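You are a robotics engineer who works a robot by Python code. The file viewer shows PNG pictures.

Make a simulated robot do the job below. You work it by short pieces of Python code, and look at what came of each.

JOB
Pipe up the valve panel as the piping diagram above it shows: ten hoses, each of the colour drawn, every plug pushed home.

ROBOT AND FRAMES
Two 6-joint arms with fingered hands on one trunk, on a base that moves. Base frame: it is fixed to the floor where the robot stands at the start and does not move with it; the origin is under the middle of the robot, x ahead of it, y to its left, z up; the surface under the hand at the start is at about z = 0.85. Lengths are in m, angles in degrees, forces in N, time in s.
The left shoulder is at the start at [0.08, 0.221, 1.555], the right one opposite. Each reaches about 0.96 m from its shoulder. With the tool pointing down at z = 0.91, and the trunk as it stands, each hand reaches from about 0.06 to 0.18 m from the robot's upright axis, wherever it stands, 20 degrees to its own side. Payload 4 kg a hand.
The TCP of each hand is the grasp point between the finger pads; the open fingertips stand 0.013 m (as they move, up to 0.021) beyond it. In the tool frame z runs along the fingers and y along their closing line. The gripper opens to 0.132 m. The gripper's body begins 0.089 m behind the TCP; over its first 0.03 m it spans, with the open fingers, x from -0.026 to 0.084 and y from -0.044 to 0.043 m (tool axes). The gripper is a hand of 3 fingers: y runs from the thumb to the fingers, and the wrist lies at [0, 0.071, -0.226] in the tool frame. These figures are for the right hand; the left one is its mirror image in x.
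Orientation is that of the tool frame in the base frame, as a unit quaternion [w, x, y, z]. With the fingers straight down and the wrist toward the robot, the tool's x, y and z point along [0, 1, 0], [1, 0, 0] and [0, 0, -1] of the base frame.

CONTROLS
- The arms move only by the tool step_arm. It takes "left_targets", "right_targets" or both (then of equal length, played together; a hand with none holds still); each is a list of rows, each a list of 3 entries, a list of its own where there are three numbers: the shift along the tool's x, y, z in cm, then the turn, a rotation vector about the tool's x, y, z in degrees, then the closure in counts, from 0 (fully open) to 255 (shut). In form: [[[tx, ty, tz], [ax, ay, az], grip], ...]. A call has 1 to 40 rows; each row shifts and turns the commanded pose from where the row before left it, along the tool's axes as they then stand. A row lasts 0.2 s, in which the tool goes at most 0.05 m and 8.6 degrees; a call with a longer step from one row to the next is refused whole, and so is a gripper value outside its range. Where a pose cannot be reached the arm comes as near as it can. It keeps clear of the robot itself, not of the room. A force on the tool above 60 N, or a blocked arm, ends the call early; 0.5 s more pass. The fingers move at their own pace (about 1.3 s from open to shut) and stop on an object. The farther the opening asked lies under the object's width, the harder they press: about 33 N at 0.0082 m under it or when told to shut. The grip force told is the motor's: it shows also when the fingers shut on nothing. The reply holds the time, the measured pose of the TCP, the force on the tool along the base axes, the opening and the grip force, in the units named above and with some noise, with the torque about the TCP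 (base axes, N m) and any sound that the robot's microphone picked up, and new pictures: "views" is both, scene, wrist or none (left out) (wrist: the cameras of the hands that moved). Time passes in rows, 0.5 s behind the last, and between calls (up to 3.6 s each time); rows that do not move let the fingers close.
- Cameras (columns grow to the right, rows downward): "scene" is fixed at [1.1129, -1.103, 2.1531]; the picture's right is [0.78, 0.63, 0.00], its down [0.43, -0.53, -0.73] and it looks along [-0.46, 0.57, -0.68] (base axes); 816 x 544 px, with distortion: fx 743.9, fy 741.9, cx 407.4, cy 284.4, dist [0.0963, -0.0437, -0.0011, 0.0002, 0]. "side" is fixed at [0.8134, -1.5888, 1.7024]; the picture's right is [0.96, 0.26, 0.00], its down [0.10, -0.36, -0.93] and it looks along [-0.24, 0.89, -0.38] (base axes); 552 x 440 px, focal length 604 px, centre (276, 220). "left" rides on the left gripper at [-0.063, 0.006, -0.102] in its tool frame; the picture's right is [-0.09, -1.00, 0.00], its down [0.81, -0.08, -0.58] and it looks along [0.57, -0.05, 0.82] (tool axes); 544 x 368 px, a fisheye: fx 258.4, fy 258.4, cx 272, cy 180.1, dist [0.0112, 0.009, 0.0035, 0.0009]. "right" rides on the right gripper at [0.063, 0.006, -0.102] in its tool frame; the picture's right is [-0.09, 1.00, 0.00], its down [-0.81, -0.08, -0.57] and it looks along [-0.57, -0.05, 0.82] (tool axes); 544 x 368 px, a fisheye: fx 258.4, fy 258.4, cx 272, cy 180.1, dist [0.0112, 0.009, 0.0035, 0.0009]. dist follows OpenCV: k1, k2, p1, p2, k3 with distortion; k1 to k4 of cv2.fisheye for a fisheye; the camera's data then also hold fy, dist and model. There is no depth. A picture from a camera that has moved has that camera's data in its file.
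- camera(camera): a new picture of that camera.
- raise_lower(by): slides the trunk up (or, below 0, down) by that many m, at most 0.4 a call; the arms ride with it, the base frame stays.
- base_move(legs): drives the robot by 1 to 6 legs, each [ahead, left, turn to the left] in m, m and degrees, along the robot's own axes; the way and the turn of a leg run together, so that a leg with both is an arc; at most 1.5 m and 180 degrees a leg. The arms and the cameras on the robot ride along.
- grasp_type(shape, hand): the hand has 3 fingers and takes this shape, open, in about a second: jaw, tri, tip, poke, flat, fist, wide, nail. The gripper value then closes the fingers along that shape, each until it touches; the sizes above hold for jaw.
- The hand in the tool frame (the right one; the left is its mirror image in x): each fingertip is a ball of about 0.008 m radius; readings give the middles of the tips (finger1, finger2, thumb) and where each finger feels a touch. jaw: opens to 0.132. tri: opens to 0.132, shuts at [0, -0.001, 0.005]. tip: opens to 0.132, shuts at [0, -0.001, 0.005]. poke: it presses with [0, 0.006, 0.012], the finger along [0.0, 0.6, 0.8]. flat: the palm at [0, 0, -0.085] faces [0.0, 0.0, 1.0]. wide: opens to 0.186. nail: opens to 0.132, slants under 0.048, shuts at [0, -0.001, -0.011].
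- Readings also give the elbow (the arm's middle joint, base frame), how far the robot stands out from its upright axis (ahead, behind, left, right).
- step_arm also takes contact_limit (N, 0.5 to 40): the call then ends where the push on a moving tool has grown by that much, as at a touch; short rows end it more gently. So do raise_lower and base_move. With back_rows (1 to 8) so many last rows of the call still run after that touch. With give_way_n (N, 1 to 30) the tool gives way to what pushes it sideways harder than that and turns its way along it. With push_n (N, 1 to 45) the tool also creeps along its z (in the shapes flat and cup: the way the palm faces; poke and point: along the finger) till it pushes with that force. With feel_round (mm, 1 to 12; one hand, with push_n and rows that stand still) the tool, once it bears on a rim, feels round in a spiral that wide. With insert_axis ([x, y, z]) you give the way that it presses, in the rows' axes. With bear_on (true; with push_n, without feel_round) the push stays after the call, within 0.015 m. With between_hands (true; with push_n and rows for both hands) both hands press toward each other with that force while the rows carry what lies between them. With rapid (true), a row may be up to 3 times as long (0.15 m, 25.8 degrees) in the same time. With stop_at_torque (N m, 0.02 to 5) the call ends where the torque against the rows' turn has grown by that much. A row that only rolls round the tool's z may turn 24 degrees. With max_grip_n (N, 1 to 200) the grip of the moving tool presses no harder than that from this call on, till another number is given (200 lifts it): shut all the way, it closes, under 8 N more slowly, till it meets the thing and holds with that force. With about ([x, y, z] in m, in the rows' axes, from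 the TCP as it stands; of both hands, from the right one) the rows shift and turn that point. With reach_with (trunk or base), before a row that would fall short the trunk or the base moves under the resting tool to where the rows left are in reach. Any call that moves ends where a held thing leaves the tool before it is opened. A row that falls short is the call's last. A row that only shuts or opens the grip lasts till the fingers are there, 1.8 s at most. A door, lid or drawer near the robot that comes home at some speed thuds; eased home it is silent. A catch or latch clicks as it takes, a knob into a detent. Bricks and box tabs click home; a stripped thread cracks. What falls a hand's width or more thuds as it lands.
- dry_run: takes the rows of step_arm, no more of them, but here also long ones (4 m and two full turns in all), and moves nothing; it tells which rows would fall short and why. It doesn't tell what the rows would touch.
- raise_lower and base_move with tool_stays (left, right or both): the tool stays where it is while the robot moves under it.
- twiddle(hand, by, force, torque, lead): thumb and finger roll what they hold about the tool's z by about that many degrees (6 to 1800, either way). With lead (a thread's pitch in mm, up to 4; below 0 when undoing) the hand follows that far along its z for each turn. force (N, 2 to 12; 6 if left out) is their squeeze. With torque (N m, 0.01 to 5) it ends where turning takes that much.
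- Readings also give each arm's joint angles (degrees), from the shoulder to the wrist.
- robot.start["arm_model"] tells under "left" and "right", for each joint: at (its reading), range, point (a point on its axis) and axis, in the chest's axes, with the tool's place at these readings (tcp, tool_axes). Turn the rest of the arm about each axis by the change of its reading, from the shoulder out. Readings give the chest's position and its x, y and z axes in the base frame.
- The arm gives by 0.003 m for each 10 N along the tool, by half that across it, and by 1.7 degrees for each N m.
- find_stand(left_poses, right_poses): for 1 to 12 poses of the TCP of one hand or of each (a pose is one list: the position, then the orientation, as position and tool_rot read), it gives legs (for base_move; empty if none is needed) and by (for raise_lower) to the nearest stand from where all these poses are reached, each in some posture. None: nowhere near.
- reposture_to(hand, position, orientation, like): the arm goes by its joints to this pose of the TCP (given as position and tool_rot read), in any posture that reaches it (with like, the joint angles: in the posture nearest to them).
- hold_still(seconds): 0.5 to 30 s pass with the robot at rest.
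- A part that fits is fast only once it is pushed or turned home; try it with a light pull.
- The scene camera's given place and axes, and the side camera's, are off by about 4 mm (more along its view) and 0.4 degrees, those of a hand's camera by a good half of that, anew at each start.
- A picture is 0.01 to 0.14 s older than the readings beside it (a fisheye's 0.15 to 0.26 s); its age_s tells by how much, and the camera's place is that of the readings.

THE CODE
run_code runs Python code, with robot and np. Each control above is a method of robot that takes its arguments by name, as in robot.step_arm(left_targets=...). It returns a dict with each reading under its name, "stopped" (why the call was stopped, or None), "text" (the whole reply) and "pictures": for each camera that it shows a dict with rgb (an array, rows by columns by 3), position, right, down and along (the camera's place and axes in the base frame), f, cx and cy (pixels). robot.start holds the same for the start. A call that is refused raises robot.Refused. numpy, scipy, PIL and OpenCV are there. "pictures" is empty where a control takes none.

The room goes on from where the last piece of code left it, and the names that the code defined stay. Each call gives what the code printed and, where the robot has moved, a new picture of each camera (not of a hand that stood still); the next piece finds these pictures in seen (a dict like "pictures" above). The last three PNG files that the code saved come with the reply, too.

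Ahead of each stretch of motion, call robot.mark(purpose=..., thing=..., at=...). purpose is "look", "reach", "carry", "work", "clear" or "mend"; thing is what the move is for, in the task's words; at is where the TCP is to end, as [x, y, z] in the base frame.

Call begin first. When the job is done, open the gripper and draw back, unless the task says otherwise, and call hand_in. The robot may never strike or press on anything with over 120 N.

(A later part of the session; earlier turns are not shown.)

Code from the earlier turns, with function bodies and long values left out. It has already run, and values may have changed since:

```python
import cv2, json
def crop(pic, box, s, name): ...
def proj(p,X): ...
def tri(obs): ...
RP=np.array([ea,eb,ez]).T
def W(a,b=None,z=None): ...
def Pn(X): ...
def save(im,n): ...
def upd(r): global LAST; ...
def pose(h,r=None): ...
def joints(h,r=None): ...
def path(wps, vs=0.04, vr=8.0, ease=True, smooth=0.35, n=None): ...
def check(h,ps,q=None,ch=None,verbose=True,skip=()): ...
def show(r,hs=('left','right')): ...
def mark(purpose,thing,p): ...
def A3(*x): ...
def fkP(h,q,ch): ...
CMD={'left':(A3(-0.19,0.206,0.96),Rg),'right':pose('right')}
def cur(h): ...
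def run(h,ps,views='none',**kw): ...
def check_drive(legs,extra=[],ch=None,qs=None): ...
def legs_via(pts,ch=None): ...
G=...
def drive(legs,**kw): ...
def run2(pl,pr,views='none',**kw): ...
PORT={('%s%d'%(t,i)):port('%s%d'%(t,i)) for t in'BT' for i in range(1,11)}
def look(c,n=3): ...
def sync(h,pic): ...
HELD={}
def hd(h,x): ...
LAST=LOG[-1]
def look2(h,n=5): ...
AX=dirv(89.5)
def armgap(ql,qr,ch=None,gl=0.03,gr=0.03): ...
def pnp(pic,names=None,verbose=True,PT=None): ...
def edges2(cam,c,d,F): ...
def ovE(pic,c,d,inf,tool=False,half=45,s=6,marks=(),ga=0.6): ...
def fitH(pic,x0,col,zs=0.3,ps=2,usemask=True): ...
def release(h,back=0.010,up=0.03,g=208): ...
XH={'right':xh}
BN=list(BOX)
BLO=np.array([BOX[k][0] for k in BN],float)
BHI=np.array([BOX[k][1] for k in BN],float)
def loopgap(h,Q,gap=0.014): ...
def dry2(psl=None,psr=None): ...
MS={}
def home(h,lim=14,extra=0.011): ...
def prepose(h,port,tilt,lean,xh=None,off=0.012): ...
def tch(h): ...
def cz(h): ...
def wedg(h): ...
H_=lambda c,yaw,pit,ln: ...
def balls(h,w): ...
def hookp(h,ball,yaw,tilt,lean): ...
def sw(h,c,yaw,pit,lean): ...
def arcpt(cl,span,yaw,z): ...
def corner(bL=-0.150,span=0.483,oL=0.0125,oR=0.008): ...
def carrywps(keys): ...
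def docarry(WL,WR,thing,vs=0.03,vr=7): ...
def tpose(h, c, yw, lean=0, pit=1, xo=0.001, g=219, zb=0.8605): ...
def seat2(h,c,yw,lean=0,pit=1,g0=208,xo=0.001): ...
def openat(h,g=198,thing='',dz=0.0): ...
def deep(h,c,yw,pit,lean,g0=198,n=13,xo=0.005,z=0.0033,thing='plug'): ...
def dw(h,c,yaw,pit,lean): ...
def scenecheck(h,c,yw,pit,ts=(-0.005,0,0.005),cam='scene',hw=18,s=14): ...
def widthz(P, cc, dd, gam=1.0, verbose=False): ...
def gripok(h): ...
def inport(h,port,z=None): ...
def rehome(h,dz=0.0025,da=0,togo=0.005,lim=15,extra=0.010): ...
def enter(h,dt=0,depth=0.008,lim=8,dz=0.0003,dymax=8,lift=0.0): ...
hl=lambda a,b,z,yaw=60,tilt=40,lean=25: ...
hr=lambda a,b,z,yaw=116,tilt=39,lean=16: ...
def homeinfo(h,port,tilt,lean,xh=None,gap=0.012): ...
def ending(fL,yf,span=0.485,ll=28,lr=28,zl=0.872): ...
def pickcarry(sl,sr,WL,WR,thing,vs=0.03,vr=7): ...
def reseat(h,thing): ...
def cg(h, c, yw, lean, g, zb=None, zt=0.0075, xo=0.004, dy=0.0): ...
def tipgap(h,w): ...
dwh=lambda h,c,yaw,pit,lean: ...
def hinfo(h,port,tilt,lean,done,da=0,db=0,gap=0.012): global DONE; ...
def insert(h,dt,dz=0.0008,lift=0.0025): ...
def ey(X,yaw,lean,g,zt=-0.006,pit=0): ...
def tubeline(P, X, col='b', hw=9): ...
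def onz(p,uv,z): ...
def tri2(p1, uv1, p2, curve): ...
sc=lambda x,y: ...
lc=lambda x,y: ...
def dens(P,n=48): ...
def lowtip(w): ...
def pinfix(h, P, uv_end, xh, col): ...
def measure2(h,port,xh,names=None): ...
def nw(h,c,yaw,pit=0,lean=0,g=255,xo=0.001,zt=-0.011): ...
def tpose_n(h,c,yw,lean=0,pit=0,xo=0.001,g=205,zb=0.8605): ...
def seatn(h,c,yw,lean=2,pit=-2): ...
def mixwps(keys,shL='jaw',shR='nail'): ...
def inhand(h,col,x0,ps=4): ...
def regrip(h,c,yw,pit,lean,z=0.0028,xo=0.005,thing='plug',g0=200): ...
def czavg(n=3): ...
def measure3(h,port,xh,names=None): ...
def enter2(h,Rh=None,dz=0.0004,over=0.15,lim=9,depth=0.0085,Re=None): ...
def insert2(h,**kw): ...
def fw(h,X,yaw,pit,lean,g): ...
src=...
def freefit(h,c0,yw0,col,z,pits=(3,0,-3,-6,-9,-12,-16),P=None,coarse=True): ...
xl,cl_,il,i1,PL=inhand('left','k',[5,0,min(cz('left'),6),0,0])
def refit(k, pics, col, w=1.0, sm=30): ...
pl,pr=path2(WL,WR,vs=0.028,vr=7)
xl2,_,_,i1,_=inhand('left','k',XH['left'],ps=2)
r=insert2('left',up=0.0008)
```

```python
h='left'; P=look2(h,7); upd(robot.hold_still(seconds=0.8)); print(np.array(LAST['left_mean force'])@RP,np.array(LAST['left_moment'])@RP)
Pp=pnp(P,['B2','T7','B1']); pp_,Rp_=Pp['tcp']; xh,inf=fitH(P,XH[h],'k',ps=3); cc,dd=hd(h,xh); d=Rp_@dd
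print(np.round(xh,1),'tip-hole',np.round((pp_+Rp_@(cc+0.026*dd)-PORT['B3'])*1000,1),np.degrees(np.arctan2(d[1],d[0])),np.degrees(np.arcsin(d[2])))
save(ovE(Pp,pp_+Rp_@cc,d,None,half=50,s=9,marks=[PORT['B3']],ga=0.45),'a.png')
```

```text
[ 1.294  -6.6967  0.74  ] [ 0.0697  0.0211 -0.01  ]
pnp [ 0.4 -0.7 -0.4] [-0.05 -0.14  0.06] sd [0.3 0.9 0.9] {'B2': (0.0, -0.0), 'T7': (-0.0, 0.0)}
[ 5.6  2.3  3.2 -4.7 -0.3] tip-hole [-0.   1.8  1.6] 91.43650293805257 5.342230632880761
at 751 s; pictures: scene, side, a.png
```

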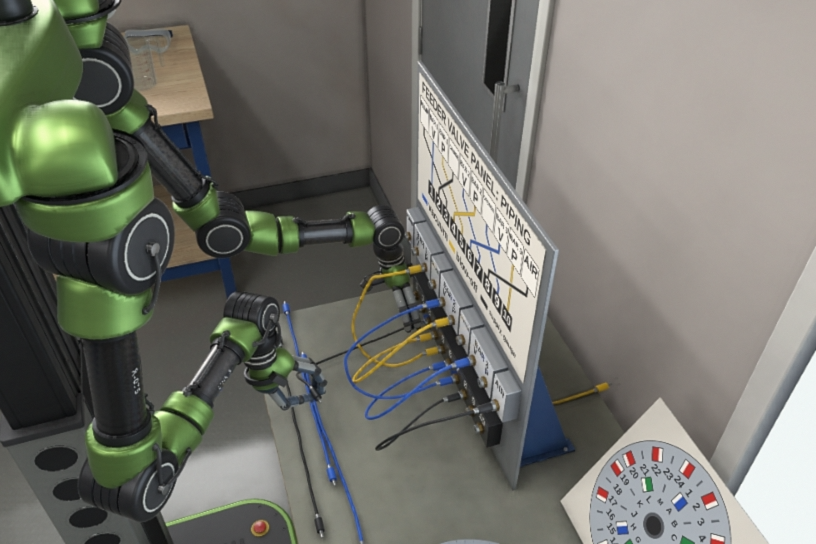

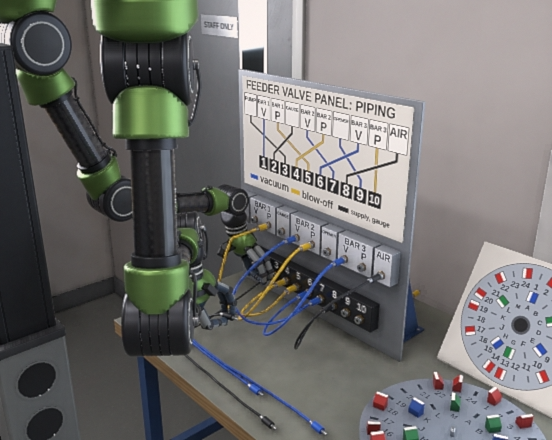

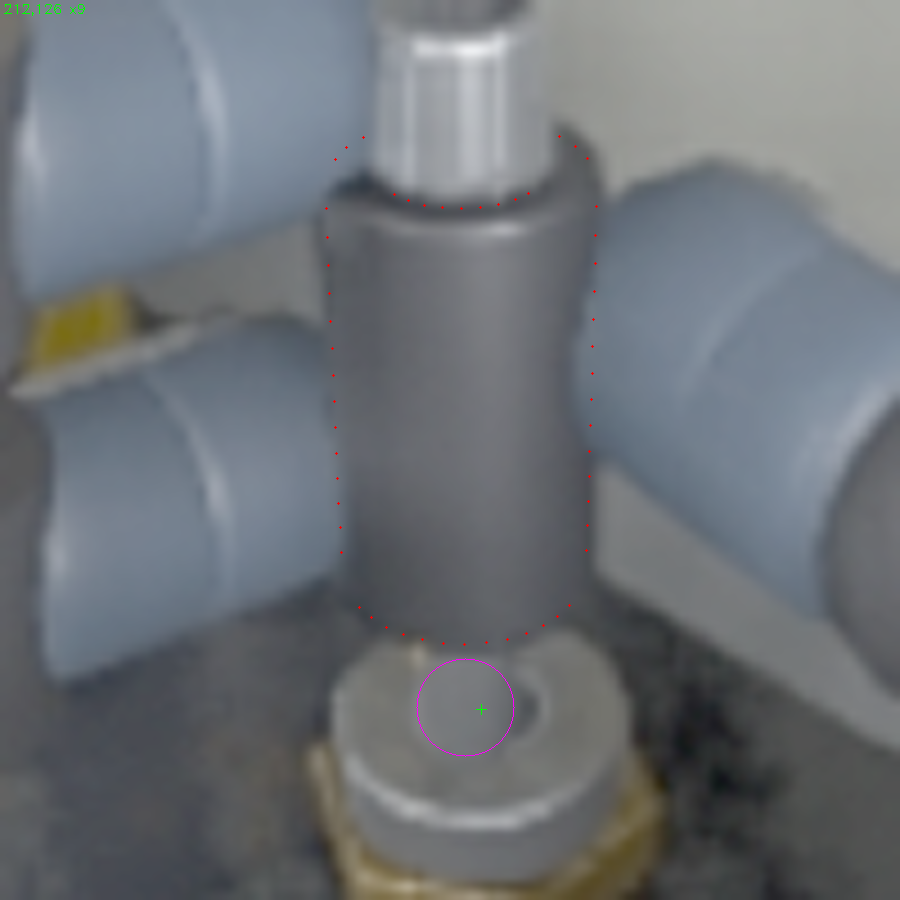

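```python
h='left'; p0,R0=pose(h)[0],CMD[h][1]; F=np.array(LAST[h+'_contact_force'])@RP; CMD[h]=(p0-F*0.00035,R0)
mark('mend','black hose, plug back from the rim of port 3',p0-0.005*AX)
r=run(h,[(p0-0.002*AX,R0,255),(p0-0.0045*AX+A3(0.0005,0,-0.001),R0,255),(p0-0.005*AX+A3(0.001,0,-0.0025),R0,255)]); show(r,(h,)); tch(h); print(cz(h))
xl2,_,_,i1,_=inhand('left','k',[6,1.2,3.4,-7,1],ps=3); save(i1,'b.png'); e=measure3('left','B3',xl2)
```

```text
left p [-0.118  -0.0733  0.9323] F [-0.6725 -0.4334 -0.3   ] M [-0.0084 -0.0054 -0.02  ] gap 0.0136 gf 19.7 q [ -0.2  14.8  66.7   3.3 -73.1 -92.8]
t 752.4 chest [-0.0006 -0.6483  1.5858] {'stopped': None, 'left_touch': [[-0.0083, 0.0103, 0.0035], [0.0111, 0.0083, 0.003], [0.0003, -0.0045, 0.0029]], 'right_touch': [[0.0103, 0.0064, 0.0029], [-0.0111, 0.0069, 0.0046], [-0.001, -0.006, 0.0037]], "left joints allow a turn about the tool's z of": [60.0, -80.0]}
left gap 13.6 gf 19.7 tips [[14.7, 4.8], [12.3, 3.6], [-10.7, 2.5]] d [[3.9, -4.4, -1.3], [-0.9, -4.0, -0.6], [0.0, 6.2, 0.4]]  
3.075
left tool [ 6.   2.   3.3 -6.5  1.6] bloom 1.22 rms 0.3 plug [-0.1146 -0.0675  0.9328] yaw 91.6 pitch 2.9
pnp [ 0.5 -0.2 -1.3] [-0.01  0.64 -0.18] sd [0.9 1.1 1. ] {'B2': (-0.2, 0.3), 'B3': (0.2, -0.5)}
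held [ 6.   2.   3.3 -6.5  1.6] tip-hole [ 0.3 -0.8 -1.8] yaw 91.4 pitch 2.9 tilt 4.7
at 752 s; pictures: scene, left, side, b.png, a.png
```

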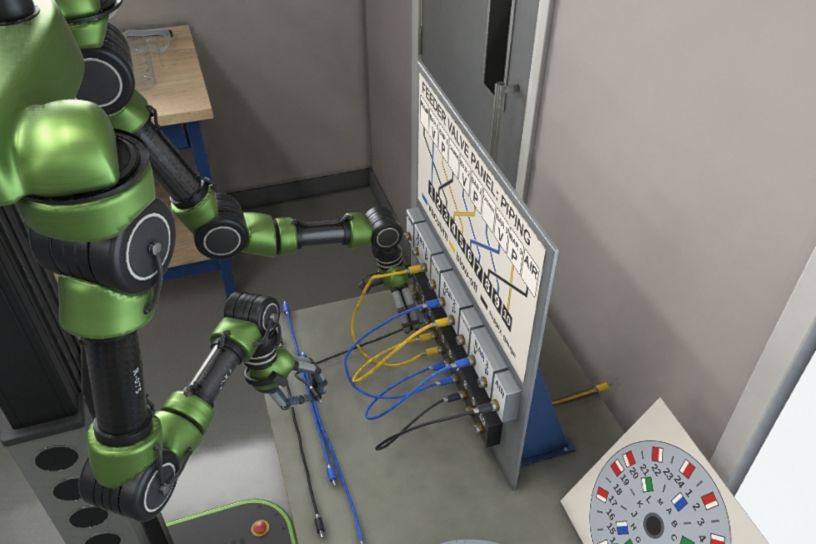

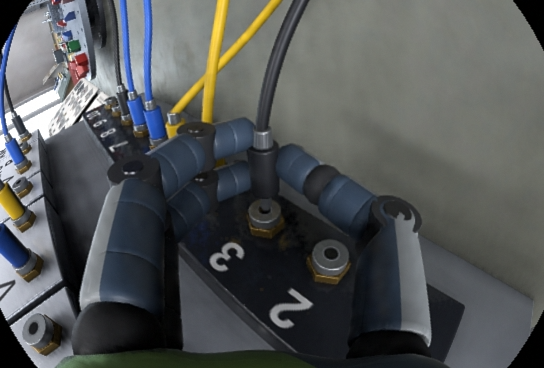

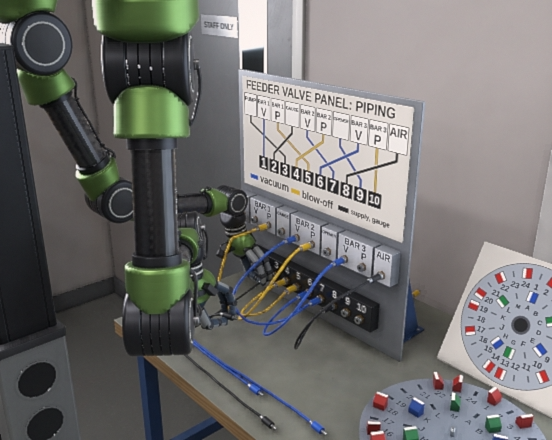

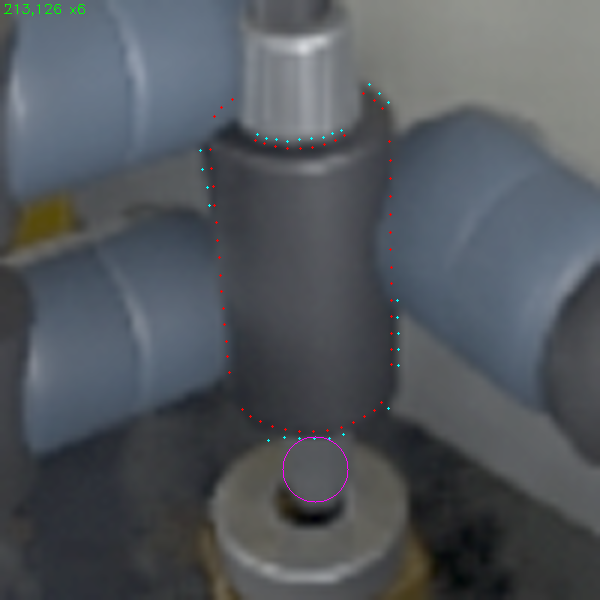

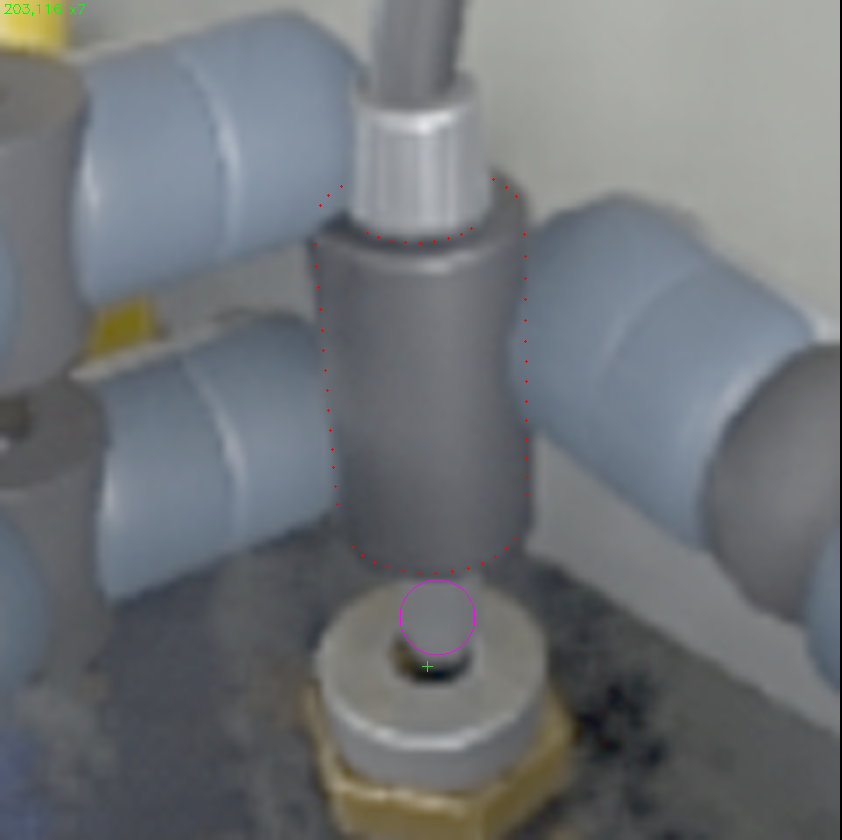

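```python
h='left'; m=MS[h]; p0,R0=CMD[h]; p0=p0+A3(0.0004,0,-0.0002)
m.update(X0=p0+R0@m['tipt']+0.0008*AX,R1=R0,dt=0)
ps=[(p0+AX*s+A3(-0.001,0,0.0016)*u,R0,255) for s,u in [(0.001,0),(0.0025,0),(0.004,0),(0.0055,0),(0.0067,0.3),(0.008,0.7),(0.0092,1)]]
mark('work','black hose, push plug into 3',p0+0.014*AX); r=run(h,ps,contact_limit=7,max_grip_n=17); p,R=pose(h); m['got']=(p+R@m['tipt']-m['X0'])@AX
print('depth %.1f'%(m['got']*1000),np.round(np.array(r[h+'_contact_force'])@RP,1),r['stopped']); tch(h)
if m['got']>0.005 and gripok(h): r=home(h)
P=look2(h,3); crop(G(P['rgb'],0.5),(215,125,315,235),8,'a.png')
```

```text
depth 3.9 [ 1.4 -0.1  0.1] stopped in row 7 (left hand): the force on the tool changed by as much as was asked; the commanded pose now lies on the row's line, as far along as the tool got
left gap 13.0 gf 17.0 tips [[14.6, 4.3], [13.1, 4.9], [-10.7, 2.5]] d [[3.5, -4.3, -0.8], [-0.3, -4.7, -1.1], [1.1, 5.7, 0.3]]  stopped in row 7 (left hand): the force on the tool changed by as much as was asked; the commanded pose now lies on the row's line, as far along as the tool got
at 755 s; pictures: scene, side, a.png
```

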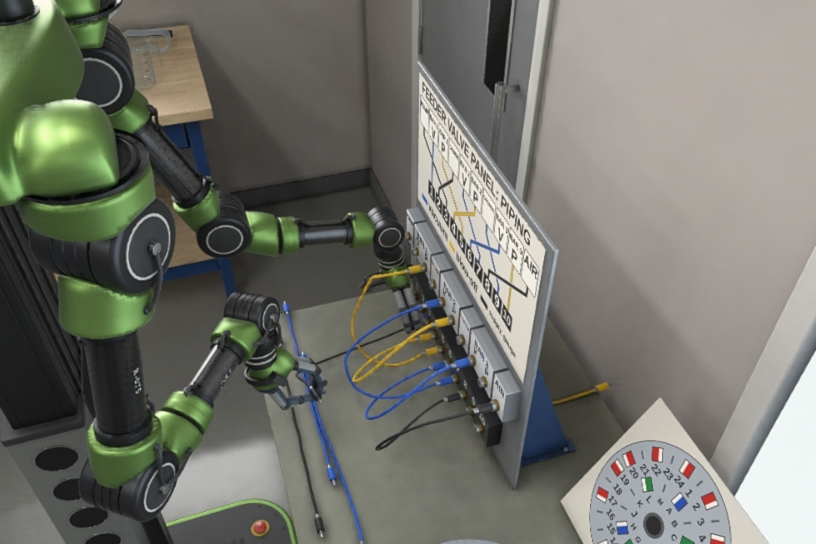

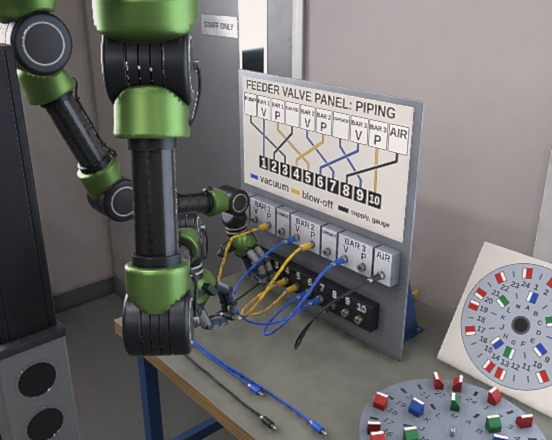

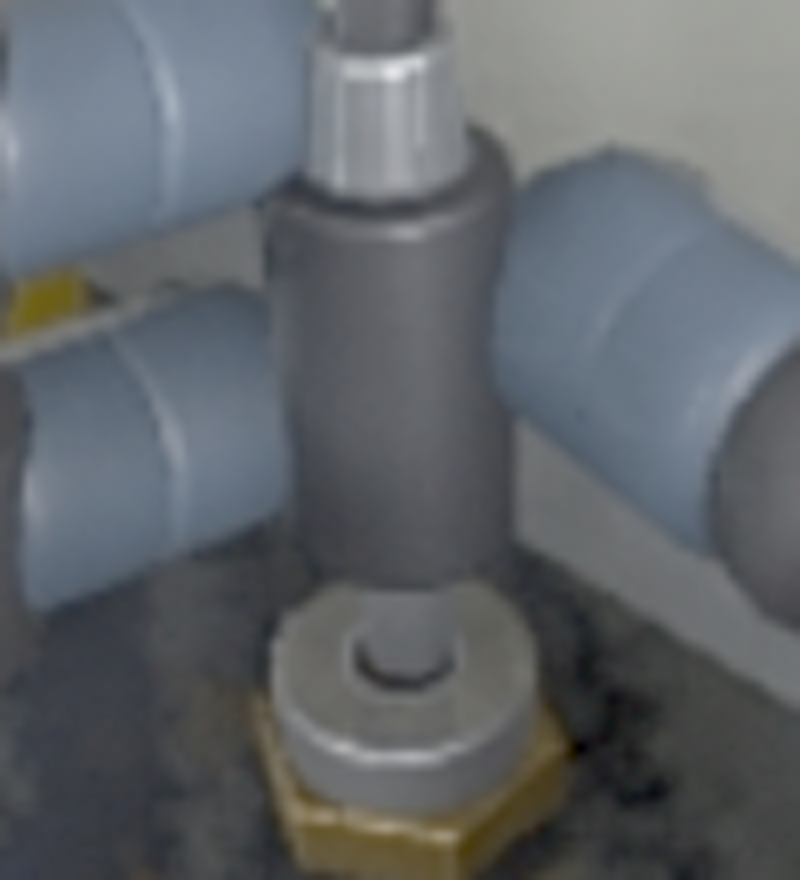

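```python
h='left'; P=look2(h,9); upd(robot.hold_still(seconds=1.0)); print('F',np.array(LAST['left_mean force'])@RP,np.array(LAST['left_moment'])@RP,cz(h))
Pp=pnp(P,['B2','T7','B1']); pp_,Rp_=Pp['tcp']
im=cv2.resize(G(P['rgb'],0.5)[180:230,240:290],None,fx=16,fy=16,interpolation=cv2.INTER_CUBIC); T=lambda q:tuple(int(round(v)) for v in (np.array(q)-[240,180]+.5)*16-.5)
th=np.linspace(0,6.28,40)
for rr,col in((0.003,(0,255,0)),(0.008,(0,255,255))):
    for q in proj(Pp,W(PORT['B3']+rr*np.c_[np.cos(th),0*th,np.sin(th)])): cv2.circle(im,T(q),1,col,-1)
for x0 in ([6,2,3.3,-6.5,1.6],):
    xh,inf=fitH(P,np.array(x0,float),'k',ps=0.5); cc,dd=hd(h,xh); d=Rp_@dd; S_=pp_+Rp_@(cc+0.023*dd)
    print(np.round(xh,1),inf['bloom'],'tip-hole',np.round((S_+0.003*d-PORT['B3'])*1000,1),'tool',np.round(Rp_.T@(S_-PORT['B3'])*1000,1),np.degrees(np.arctan2(d[1],d[0])),np.degrees(np.arcsin(d[2])))
    cv2.circle(im,T(proj(Pp,W(S_))),int(16*Pp['f']*0.003/np.linalg.norm(W(S_)-Pp['position'])),(255,0,255),1)
    for q in edges2(Pp,pp_+Rp_@cc,d,W)[0]: cv2.circle(im,T(q),2,(255,0,0),-1)
save(im,'a.png')
```

```text
F [-0.0353 -0.6652 -0.1   ] [-0.0138  0.003  -0.01  ] 3.55
pnp [ 0.4 -0.5 -0.7] [-0.01 -0.   -0.01] sd [0.9 2.5 1.7] {'B2': (0.0, -0.0)}
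[ 6.   1.9  3.2 -6.3  1.6] 1.15 tip-hole [ 1.2  2.  -1. ] tool [-1.1  0.3  1.6] 91.27335397512353 2.6894417484416766
at 756 s; pictures: scene, side, a.png
```

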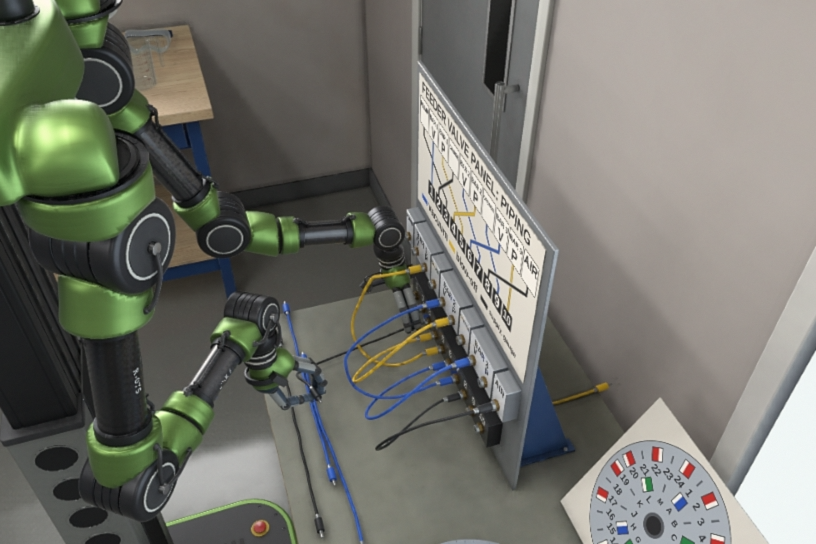

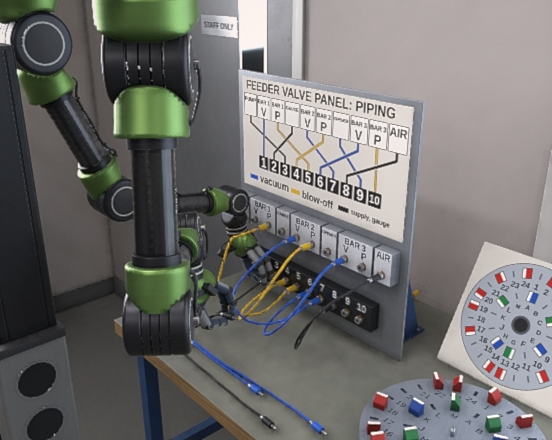

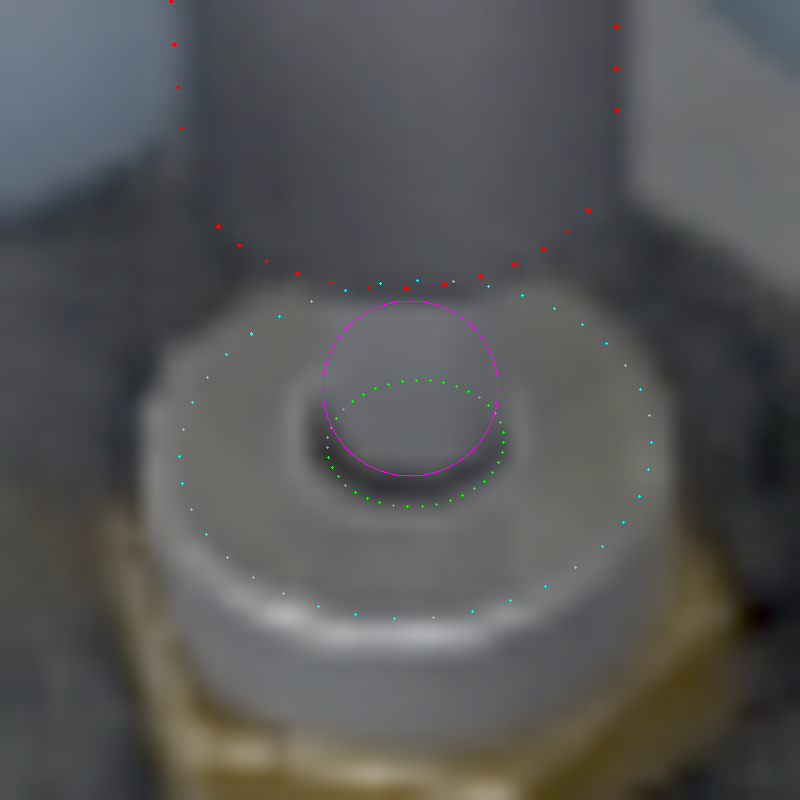

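```python
h='left'; m=MS[h]; sync(h,P); p0,R0=CMD[h]; sh=R0@A3(0,0.0002,-0.0012); print(sh)
m.update(X0=p0+sh+R0@m['tipt']-0.0015*AX,R1=R0,dt=0)
ps=[(p0+sh*f+AX*s+A3(-0.0008,0,0.0012)*u,R0,255) for s,f,u in [(-0.0005,0.8,0),(0.0005,1,0),(0.002,1,0),(0.0035,1,0),(0.005,1,0.1),(0.0062,1,0.5),(0.0075,1,1)]]
mark('work','black hose, push plug into 3',p0+0.012*AX); r=run(h,ps,contact_limit=10,max_grip_n=17); p,R=pose(h); m['got']=(p+R@m['tipt']-m['X0'])@AX
print('depth %.1f'%(m['got']*1000),np.round(np.array(r[h+'_contact_force'])@RP,1),r['stopped']); tch(h)
if m['got']>0.0058 and gripok(h): r=home(h)
P=look2(h,3); crop(G(P['rgb'],0.5),(215,125,315,235),8,'a.png')
```

```text
[-0.0007 -0.0001  0.001 ]
depth 7.8 [ 2.1 -3.8  1.1] None
left gap 13.0 gf 17.3 tips [[14.6, 4.3], [13.1, 4.9], [-10.7, 2.5]] d [[3.5, -5.1, -0.1], [-1.3, -5.5, -0.8], [1.1, 6.1, 0.9]]  
home: depth 14.2 F [ 1.1 -5.8  2.8] M [ 0.02  0.01 -0.04] stopped HEARD snap
left gap 0.013 gf 19.9 touch [[-0.0076, 0.0099, 0.0037], [0.0103, 0.0082, 0.0036], [0.0014, -0.0053, 0.0028]] [-7, -12, 17]
at 760 s; pictures: scene, left, side, a.png
```

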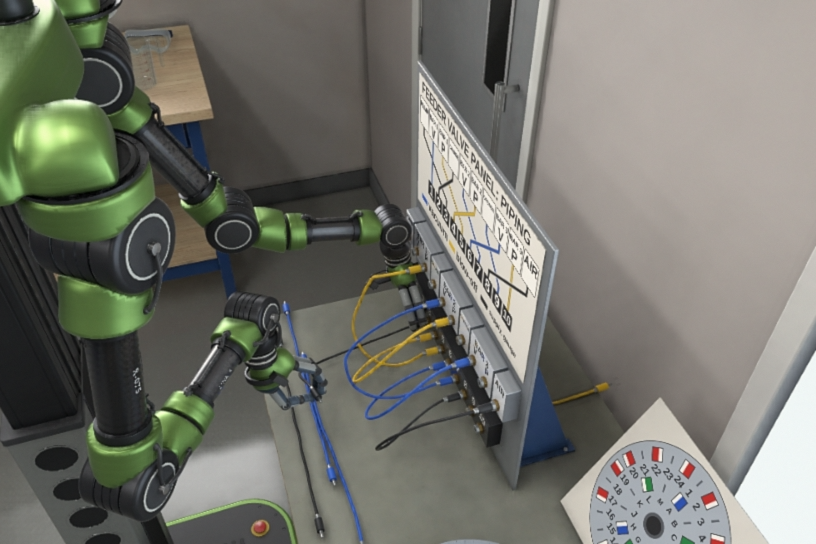

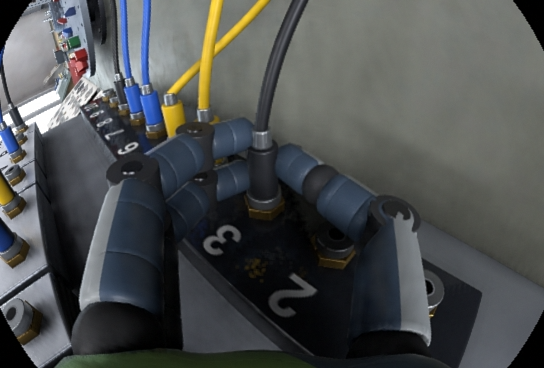

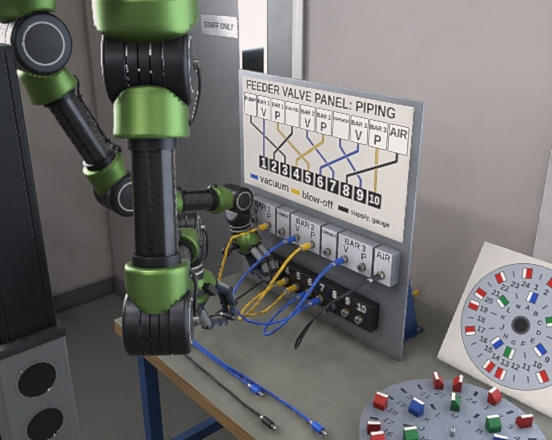

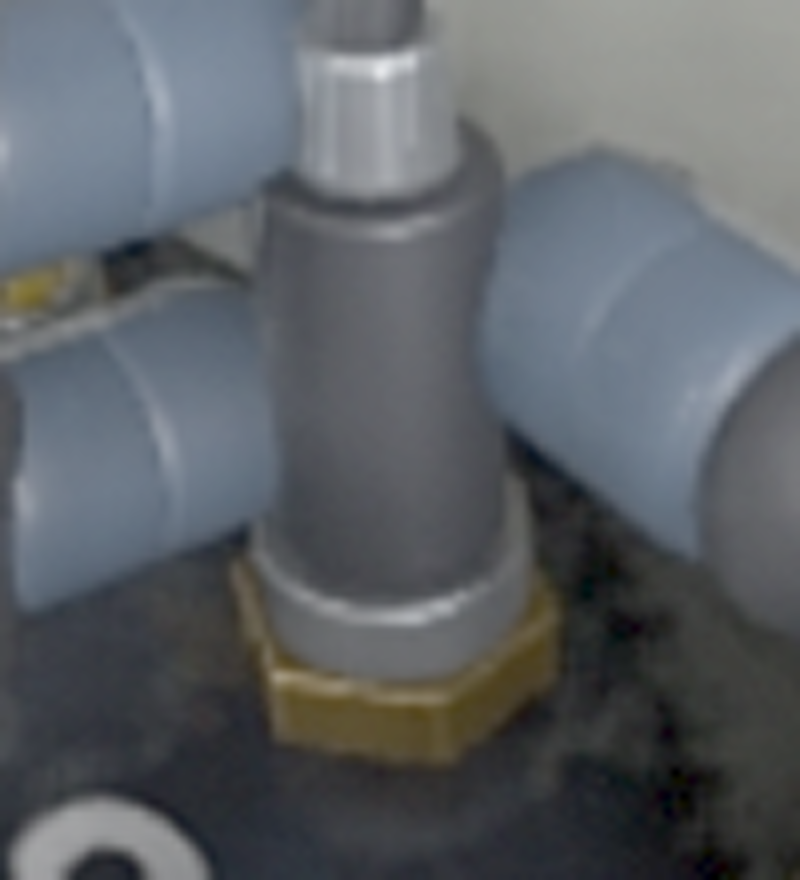

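```python
src2=src.replace("u=np.clip((s-0.0022)/0.005,0,1)","u=np.clip((s-0.004)/0.0045,0,1)").replace("if s<=0.0022:","if s<=0.004:").replace("depth=0.0085","depth=0.0098").replace("lim=9","lim=10"); exec(src2)
op,rt=release('left',back=0.010,up=0.028,g=210)
WLl=[rt[0],rt[1],fw('left',(-0.225,-0.115,0.98),95,9,42,200),fw('left',(-0.265,-0.22,0.985),125,6,36,195),fw('left',(-0.26,-0.295,0.98),155,0,32,190)]
psl=path(WLl,vs=0.03,vr=7.5); o=check('left',psl); print(np.round(o['m']),loopgap('left',o['Q'],0.026),min(armgap(q,joints('right')) for q in o['Q']))
legs=legs_via([(-0.14,-0.647,90.0)]); print(legs)
ch1=check_drive(legs,qs={'right':joints('right'),'left':o['Q'][-1]})
xr,_,_,i2,_=inhand('right','k',XH['right'],ps=2); save(i2,'a.png'); XH['right']=xr.copy(); HELD['right']=hd('right',xr)
pR,RR=fkP('right',joints('right'),ch1)
wr=[(pR,RR,255),dw('right',(-0.125,-0.305,1.055),55,13,39),dw('right',(-0.21,-0.215,1.095),82,12,36),prepose('right','T1',4.5,27,off=0.05),prepose('right','T1',1,22)]
psr=path(wr,vs=0.026,vr=7); o2=check('right',psr,ch=ch1); print(np.round(o2['m']),min(armgap(o['Q'][-1],q,ch1) for q in o2['Q'])); dry2(op+psl,None)
```

```text
left n 15 ikerr 0.0000 margin 15.3@14 [  16.  -23.  116.   -5. -100.  -41.] maxstep 7 clear 0.003 tip-B3@0 end [  16.  -23.  116.   -5. -100.  -41.]
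[42. 38. 36. 34. 32. 30. 28. 26. 25. 23. 21. 19. 17. 16. 15.] (0.013, 'cam', 'h3', 0, array([-0.171, -0.162,  1.01 ])) (np.float64(0.099), 'elbow', 'wrist')
[[0.0013451258066368645, 0.1394965235190898, 0.09392467300818907]]
left clear (0.1783, 'hand', 'table') 0 end tcp [-0.3997 -0.2932  0.9805]
right clear (0.1962, 'hand', 'table') 0 end tcp [-0.0839 -0.3339  1.0044]
base [(array([-0.14 , -0.647]), np.float64(90.0))]
right tool [-7.  -0.3  3.1 -6.8  2.4] bloom 0.35 rms 0.33 plug [ 0.0607 -0.3283  1.0006] yaw 10.8 pitch 5.8
right n 19 ikerr 0.0000 margin 6.6@12 [ -36.    5.  108.  -12. -108.  -52.] maxstep 8 clear 0.027 tip-T1@18 end [ -34.   31.   70.  -18. -106.  -66.]
[ 8.  8.  9. 10. 11. 12. 12. 11. 10.  9.  8.  7.  7.  7.  7.  8.  9.  9.  9.] (np.float64(0.152), 'finger', 'tip')
dry: every row is in reach
at 760 s; pictures: scene, side, a.png
```

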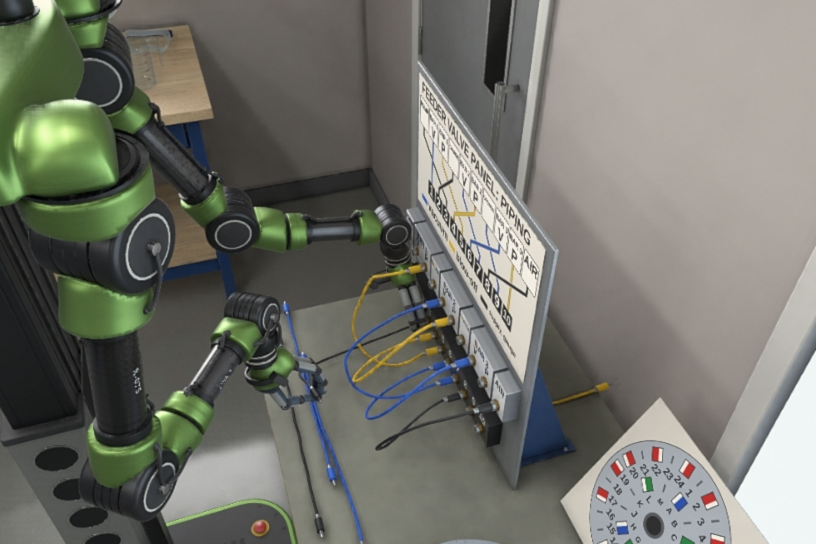

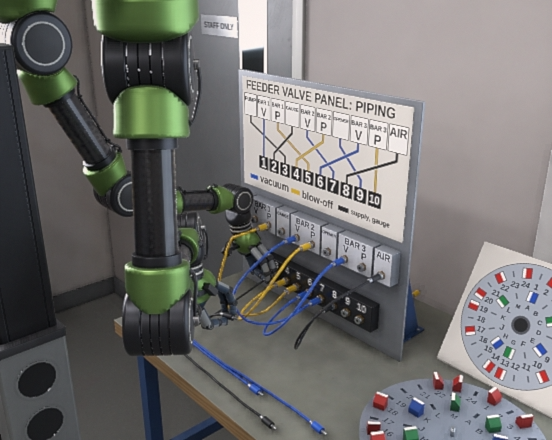

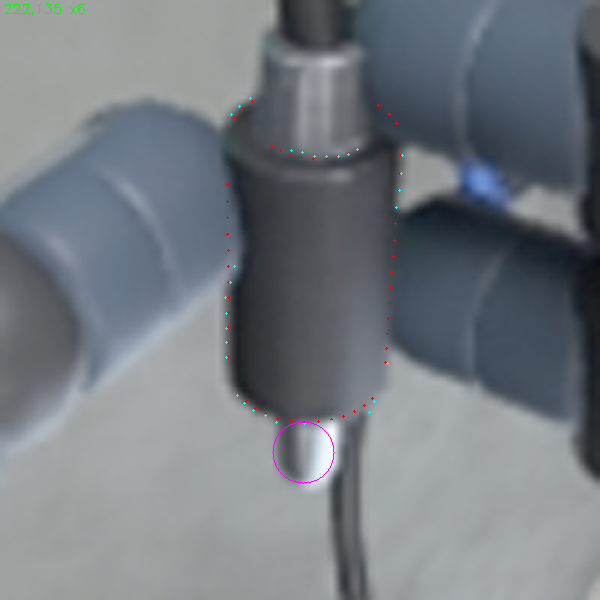

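```python
S1=look('scene',3); crop(S1,(150,470,320,544),5,'s.png'); crop(PL,(330,0,544,220),3,'l.png')
X,e=tri([(S1,(259,526)),(PL,(431,69))]); print(Pn(X),e)
zb=Pn(X)[2]-0.02
print([np.round(onz(PL,q,zb),3) for q in [(402,55),(410,25),(430,8),(420,120),(470,175),(500,183)]])
print([np.round(onz(S1,q,zb),3) for q in [(170,522),(260,501),(285,510),(297,540)]])
print([k for k in LAST if 'stand' in k or 'reach' in k or 'extent' in k], [ (n,BLO[i],BHI[i]) for i,n in enumerate(BN) if 'leg' in n])
print(LAST['text'][-700:])
```

```text
[-0.1348 -0.499   0.2625] [array([ 1.1, -0.2]), array([0.7, 1. ])]
[array([-0.166, -0.423,  0.242]), array([-0.096, -0.383,  0.242]), array([-0.026, -0.387,  0.242]), array([-0.246, -0.581,  0.242]), array([-0.222, -0.799,  0.242]), array([-0.158, -0.875,  0.242])]
[array([-0.24 , -0.731,  0.242]), array([-0.222, -0.486,  0.242]), array([-0.171, -0.425,  0.242]), array([-0.073, -0.412,  0.242])]
['stands out'] []
.0022]]
right_touch: [[0.0094, 0.0069, 0.0026], [-0.0111, 0.0067, 0.004], [-0.0004, -0.0061, 0.0028]]
right_joint angles: [-51.0, -21.2, 0.0, 117.7, -7.3, -107.0, 34.9]
right_elbow: [0.436, -0.8851, 1.2211]
left joints allow a turn about the tool's z of: [60.0, -70.0]
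trunk travel left (down, up): [-0.838, 0.002]
robot x, y, heading: [0.1755, -0.7362, 57.3]
stands out: [0.617, 0.29, 0.293, 0.373]
chest position: [0.1773, -0.7368, 1.5858]
chest axes: [[0.5431, 0.8397, -0.0012], [-0.8397, 0.5431, 0.0], [0.0007, 0.001, 1.0]]
heard: snap
stopped in row 9 (left hand): the force on the tool changed by as much as was asked; the commanded pose now lies on the row's line, as far along as the tool got
at 760 s; pictures: s.png, l.png
```

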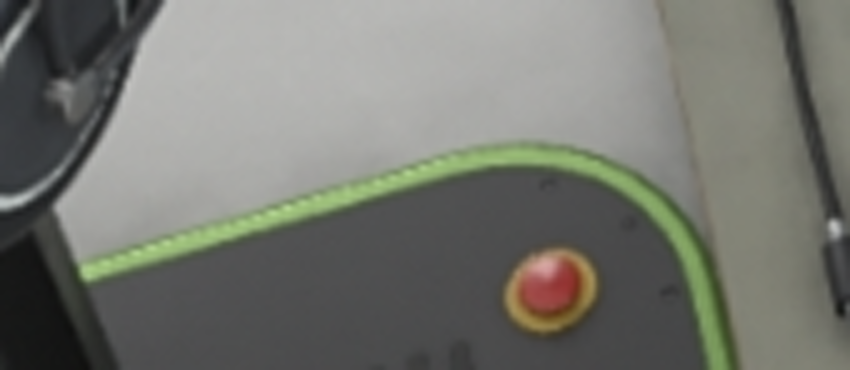

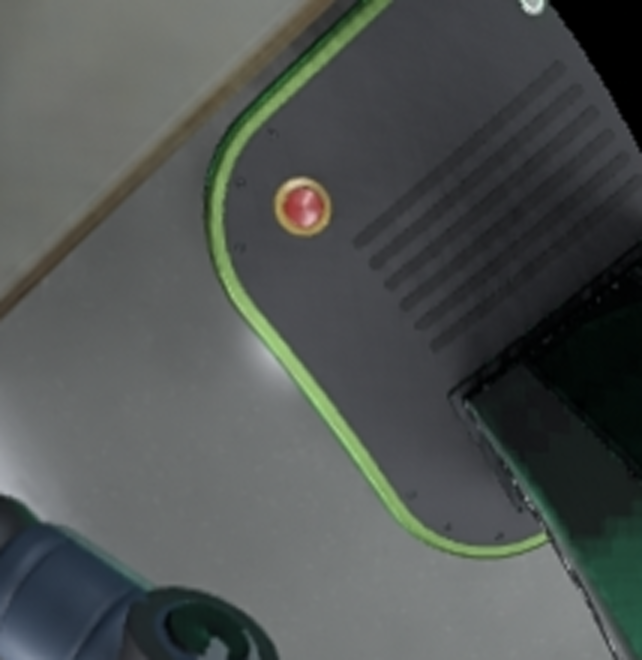

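```python
legs=legs_via([(-0.14,-0.657,90.0)]); print(legs)
mark('clear','black hose, let go of the plug in port 3',psl[-1][0]); r=run('left',op+psl)
mark('carry','black hose, plug toward PUMP',A3(-0.084,-0.344,1.004)); r=drive(legs); show(r); tch('right'); print(r['stopped'])
wr=[cur('right'),dw('right',(-0.125,-0.31,1.055),55,13,39),dw('right',(-0.21,-0.215,1.095),82,12,36),prepose('right','T1',4.5,27,off=0.05),prepose('right','T1',1,22)]
psr=path(wr,vs=0.026,vr=7); o2=check('right',psr); print(np.round(o2['m']),min(armgap(joints('left'),q) for q in o2['Q']),loopgap('right',o2['Q'])); print(homeinfo('right','T1',1,22,XH['right']))
```

```text
[[-0.008654871953956861, 0.13948832704512554, 0.09392467300818907]]
left p [-0.395  -0.3051  0.9822] F [-0.6799  0.8705 -0.6   ] M [0.0336 0.0217 0.    ] gap 0.0315 gf 0.0 q [ 14.9 -24.5 117.7  -5.  -98.6 -39.6]
right p [-0.0833 -0.3402  1.0023] F [-0.4203 -0.2709 -0.2   ] M [-0.0312 -0.0439 -0.01  ] gap 0.0142 gf 12.6 q [ -51.   -21.2  117.8   -7.3 -107.    34.9]
t 766.8 chest [-0.1397 -0.6579  1.5863] {'stopped': None, 'right_touch': [[0.0098, 0.0072, 0.0029], [-0.011, 0.0074, 0.0036], [-0.0007, -0.006, 0.0035]]}
right gap 14.2 gf 12.6 tips [[12.5, 3.3], [11.5, 5.0], [-12.4, 2.2]] d [[-2.6, -5.3, -0.4], [1.2, -4.1, -1.4], [-0.7, 6.4, 1.3]]  
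None
right n 19 ikerr 0.0000 margin 7.1@12 [ -35.    6.  107.  -12. -108.  -53.] maxstep 9 clear 0.027 tip-T1@18 end [ -33.   33.   67.  -18. -105.  -66.]
[ 8.  9.  9. 10. 11. 12. 12. 11. 10.  9.  8.  7.  7.  7.  8.  9. 10. 10. 10.] (np.float64(0.155), 'finger', 'tip') (0.029, 'finger', 'h3', 15, array([-0.162, -0.123,  1.062]))
(13, (0.0084, 'finger', 'topblk'), (0.047, 'finger', 'h3'))
at 767 s; pictures: scene, right, left, side
```

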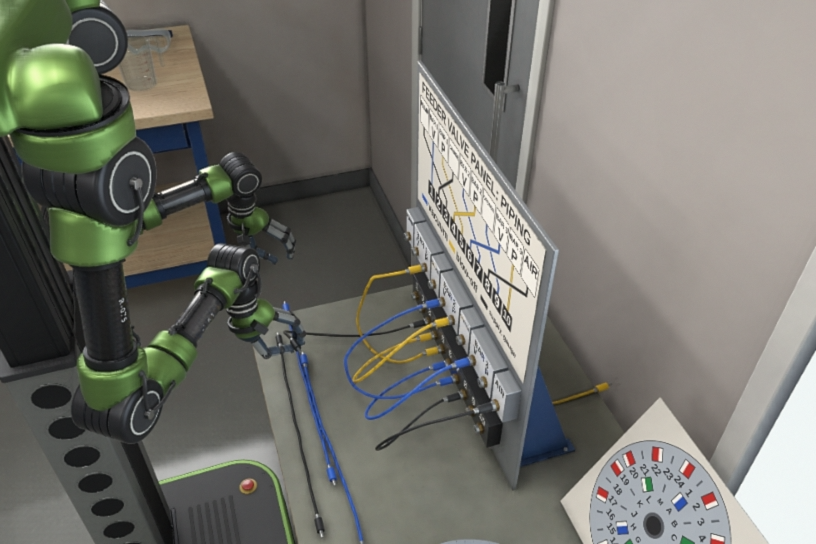

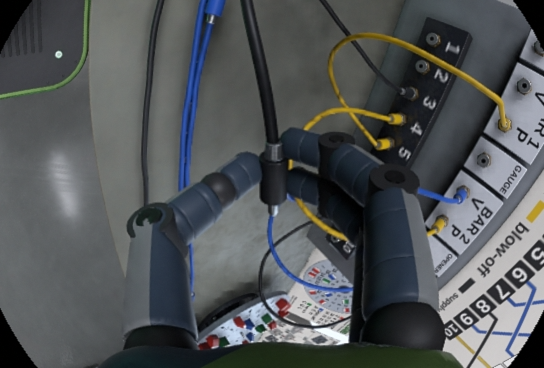

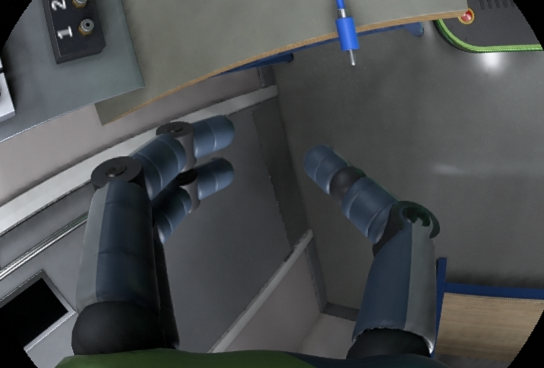

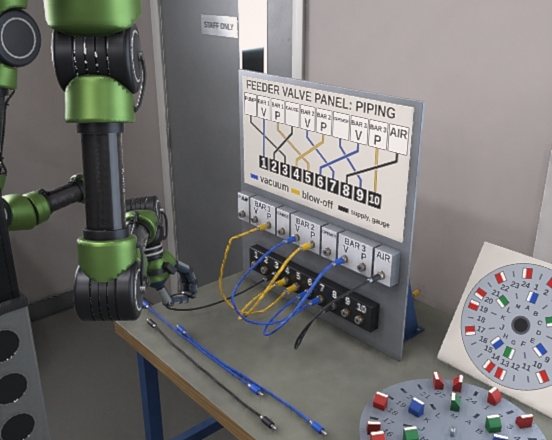

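```python
wr[-1]=prepose('right','T1',2,22); wr[-2]=prepose('right','T1',5,27,off=0.05)
psr=path(wr,vs=0.026,vr=7); o2=check('right',psr)
if o2['margin']>3.5 and dry2(None,psr):
    mark('carry','black hose, plug to PUMP',psr[-1][0]); r=run('right',psr); show(r,('right',)); tch('right'); print(cz('right'),wedg('right'))
```

```text
right n 19 ikerr 0.0000 margin 7.2@12 [ -36.    6.  107.  -12. -108.  -53.] maxstep 8 clear 0.027 tip-T1@18 end [ -33.   32.   68.  -19. -104.  -65.]
dry: every row is in reach
right p [-0.2571 -0.0847  1.0795] F [0.0897 0.4147 0.2   ] M [-0.0024  0.0222 -0.02  ] gap 0.0141 gf 13.6 q [ -33.7   31.3   70.2  -18.7 -105.8  -65. ]
t 771.2 chest [-0.1432 -0.6551  1.5847] {'stopped': None, 'right_touch': [[0.0096, 0.0068, 0.003], [-0.011, 0.0072, 0.004], [-0.0017, -0.006, 0.0026]], "right joints allow a turn about the tool's z of": [20.0, -100.0]}
right gap 14.1 gf 13.6 tips [[12.5, 3.3], [11.5, 5.0], [-12.4, 2.2]] d [[-2.8, -5.7, -0.3], [1.2, -4.3, -1.0], [-1.7, 6.4, 0.4]]  
3.05 -2.2380029546338713
at 771 s; pictures: scene, right, side
```

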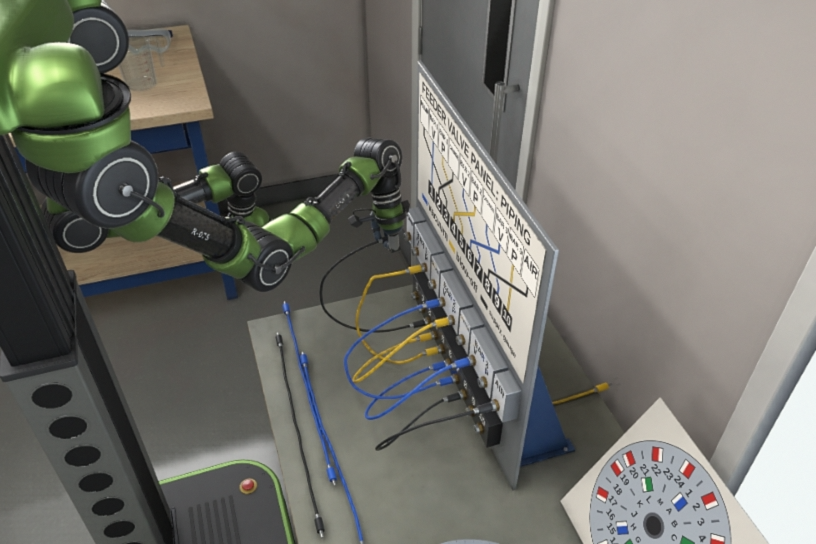

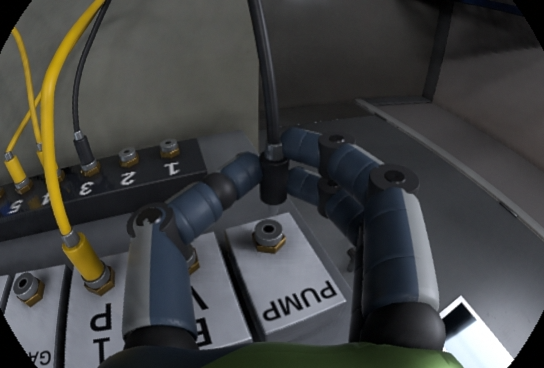

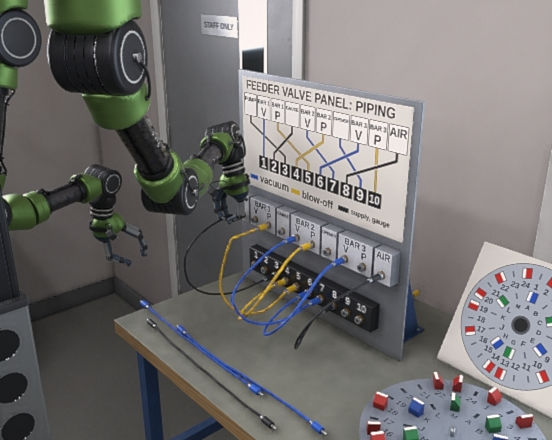

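```python
x2,_,_,i1,_=inhand('right','k',XH['right'],ps=2); save(i1,'b.png'); e=measure3('right','T1',XH['right'])
```

```text
right tool [-6.8 -0.2  3.1 -6.5  2.8] bloom 0.47 rms 0.13 plug [-0.2588 -0.0793  1.0765] yaw 89.9 pitch -0.7
pnp [ 1.8 -1.2  0.8] [-0.19  0.26  0.26] sd [1.2 0.6 0.5] {'B1': (0.3, -0.1), 'B2': (0.3, -0.1), 'T1': (-0.5, -0.1), 'T4': (-0.1, 0.4)}
held [-7.  -0.3  3.1 -6.8  2.4] tip-hole [ -1.1 -14.9   2.6] yaw 89.7 pitch -0.6 tilt 1.9
at 771 s; pictures: b.png, a.png
```

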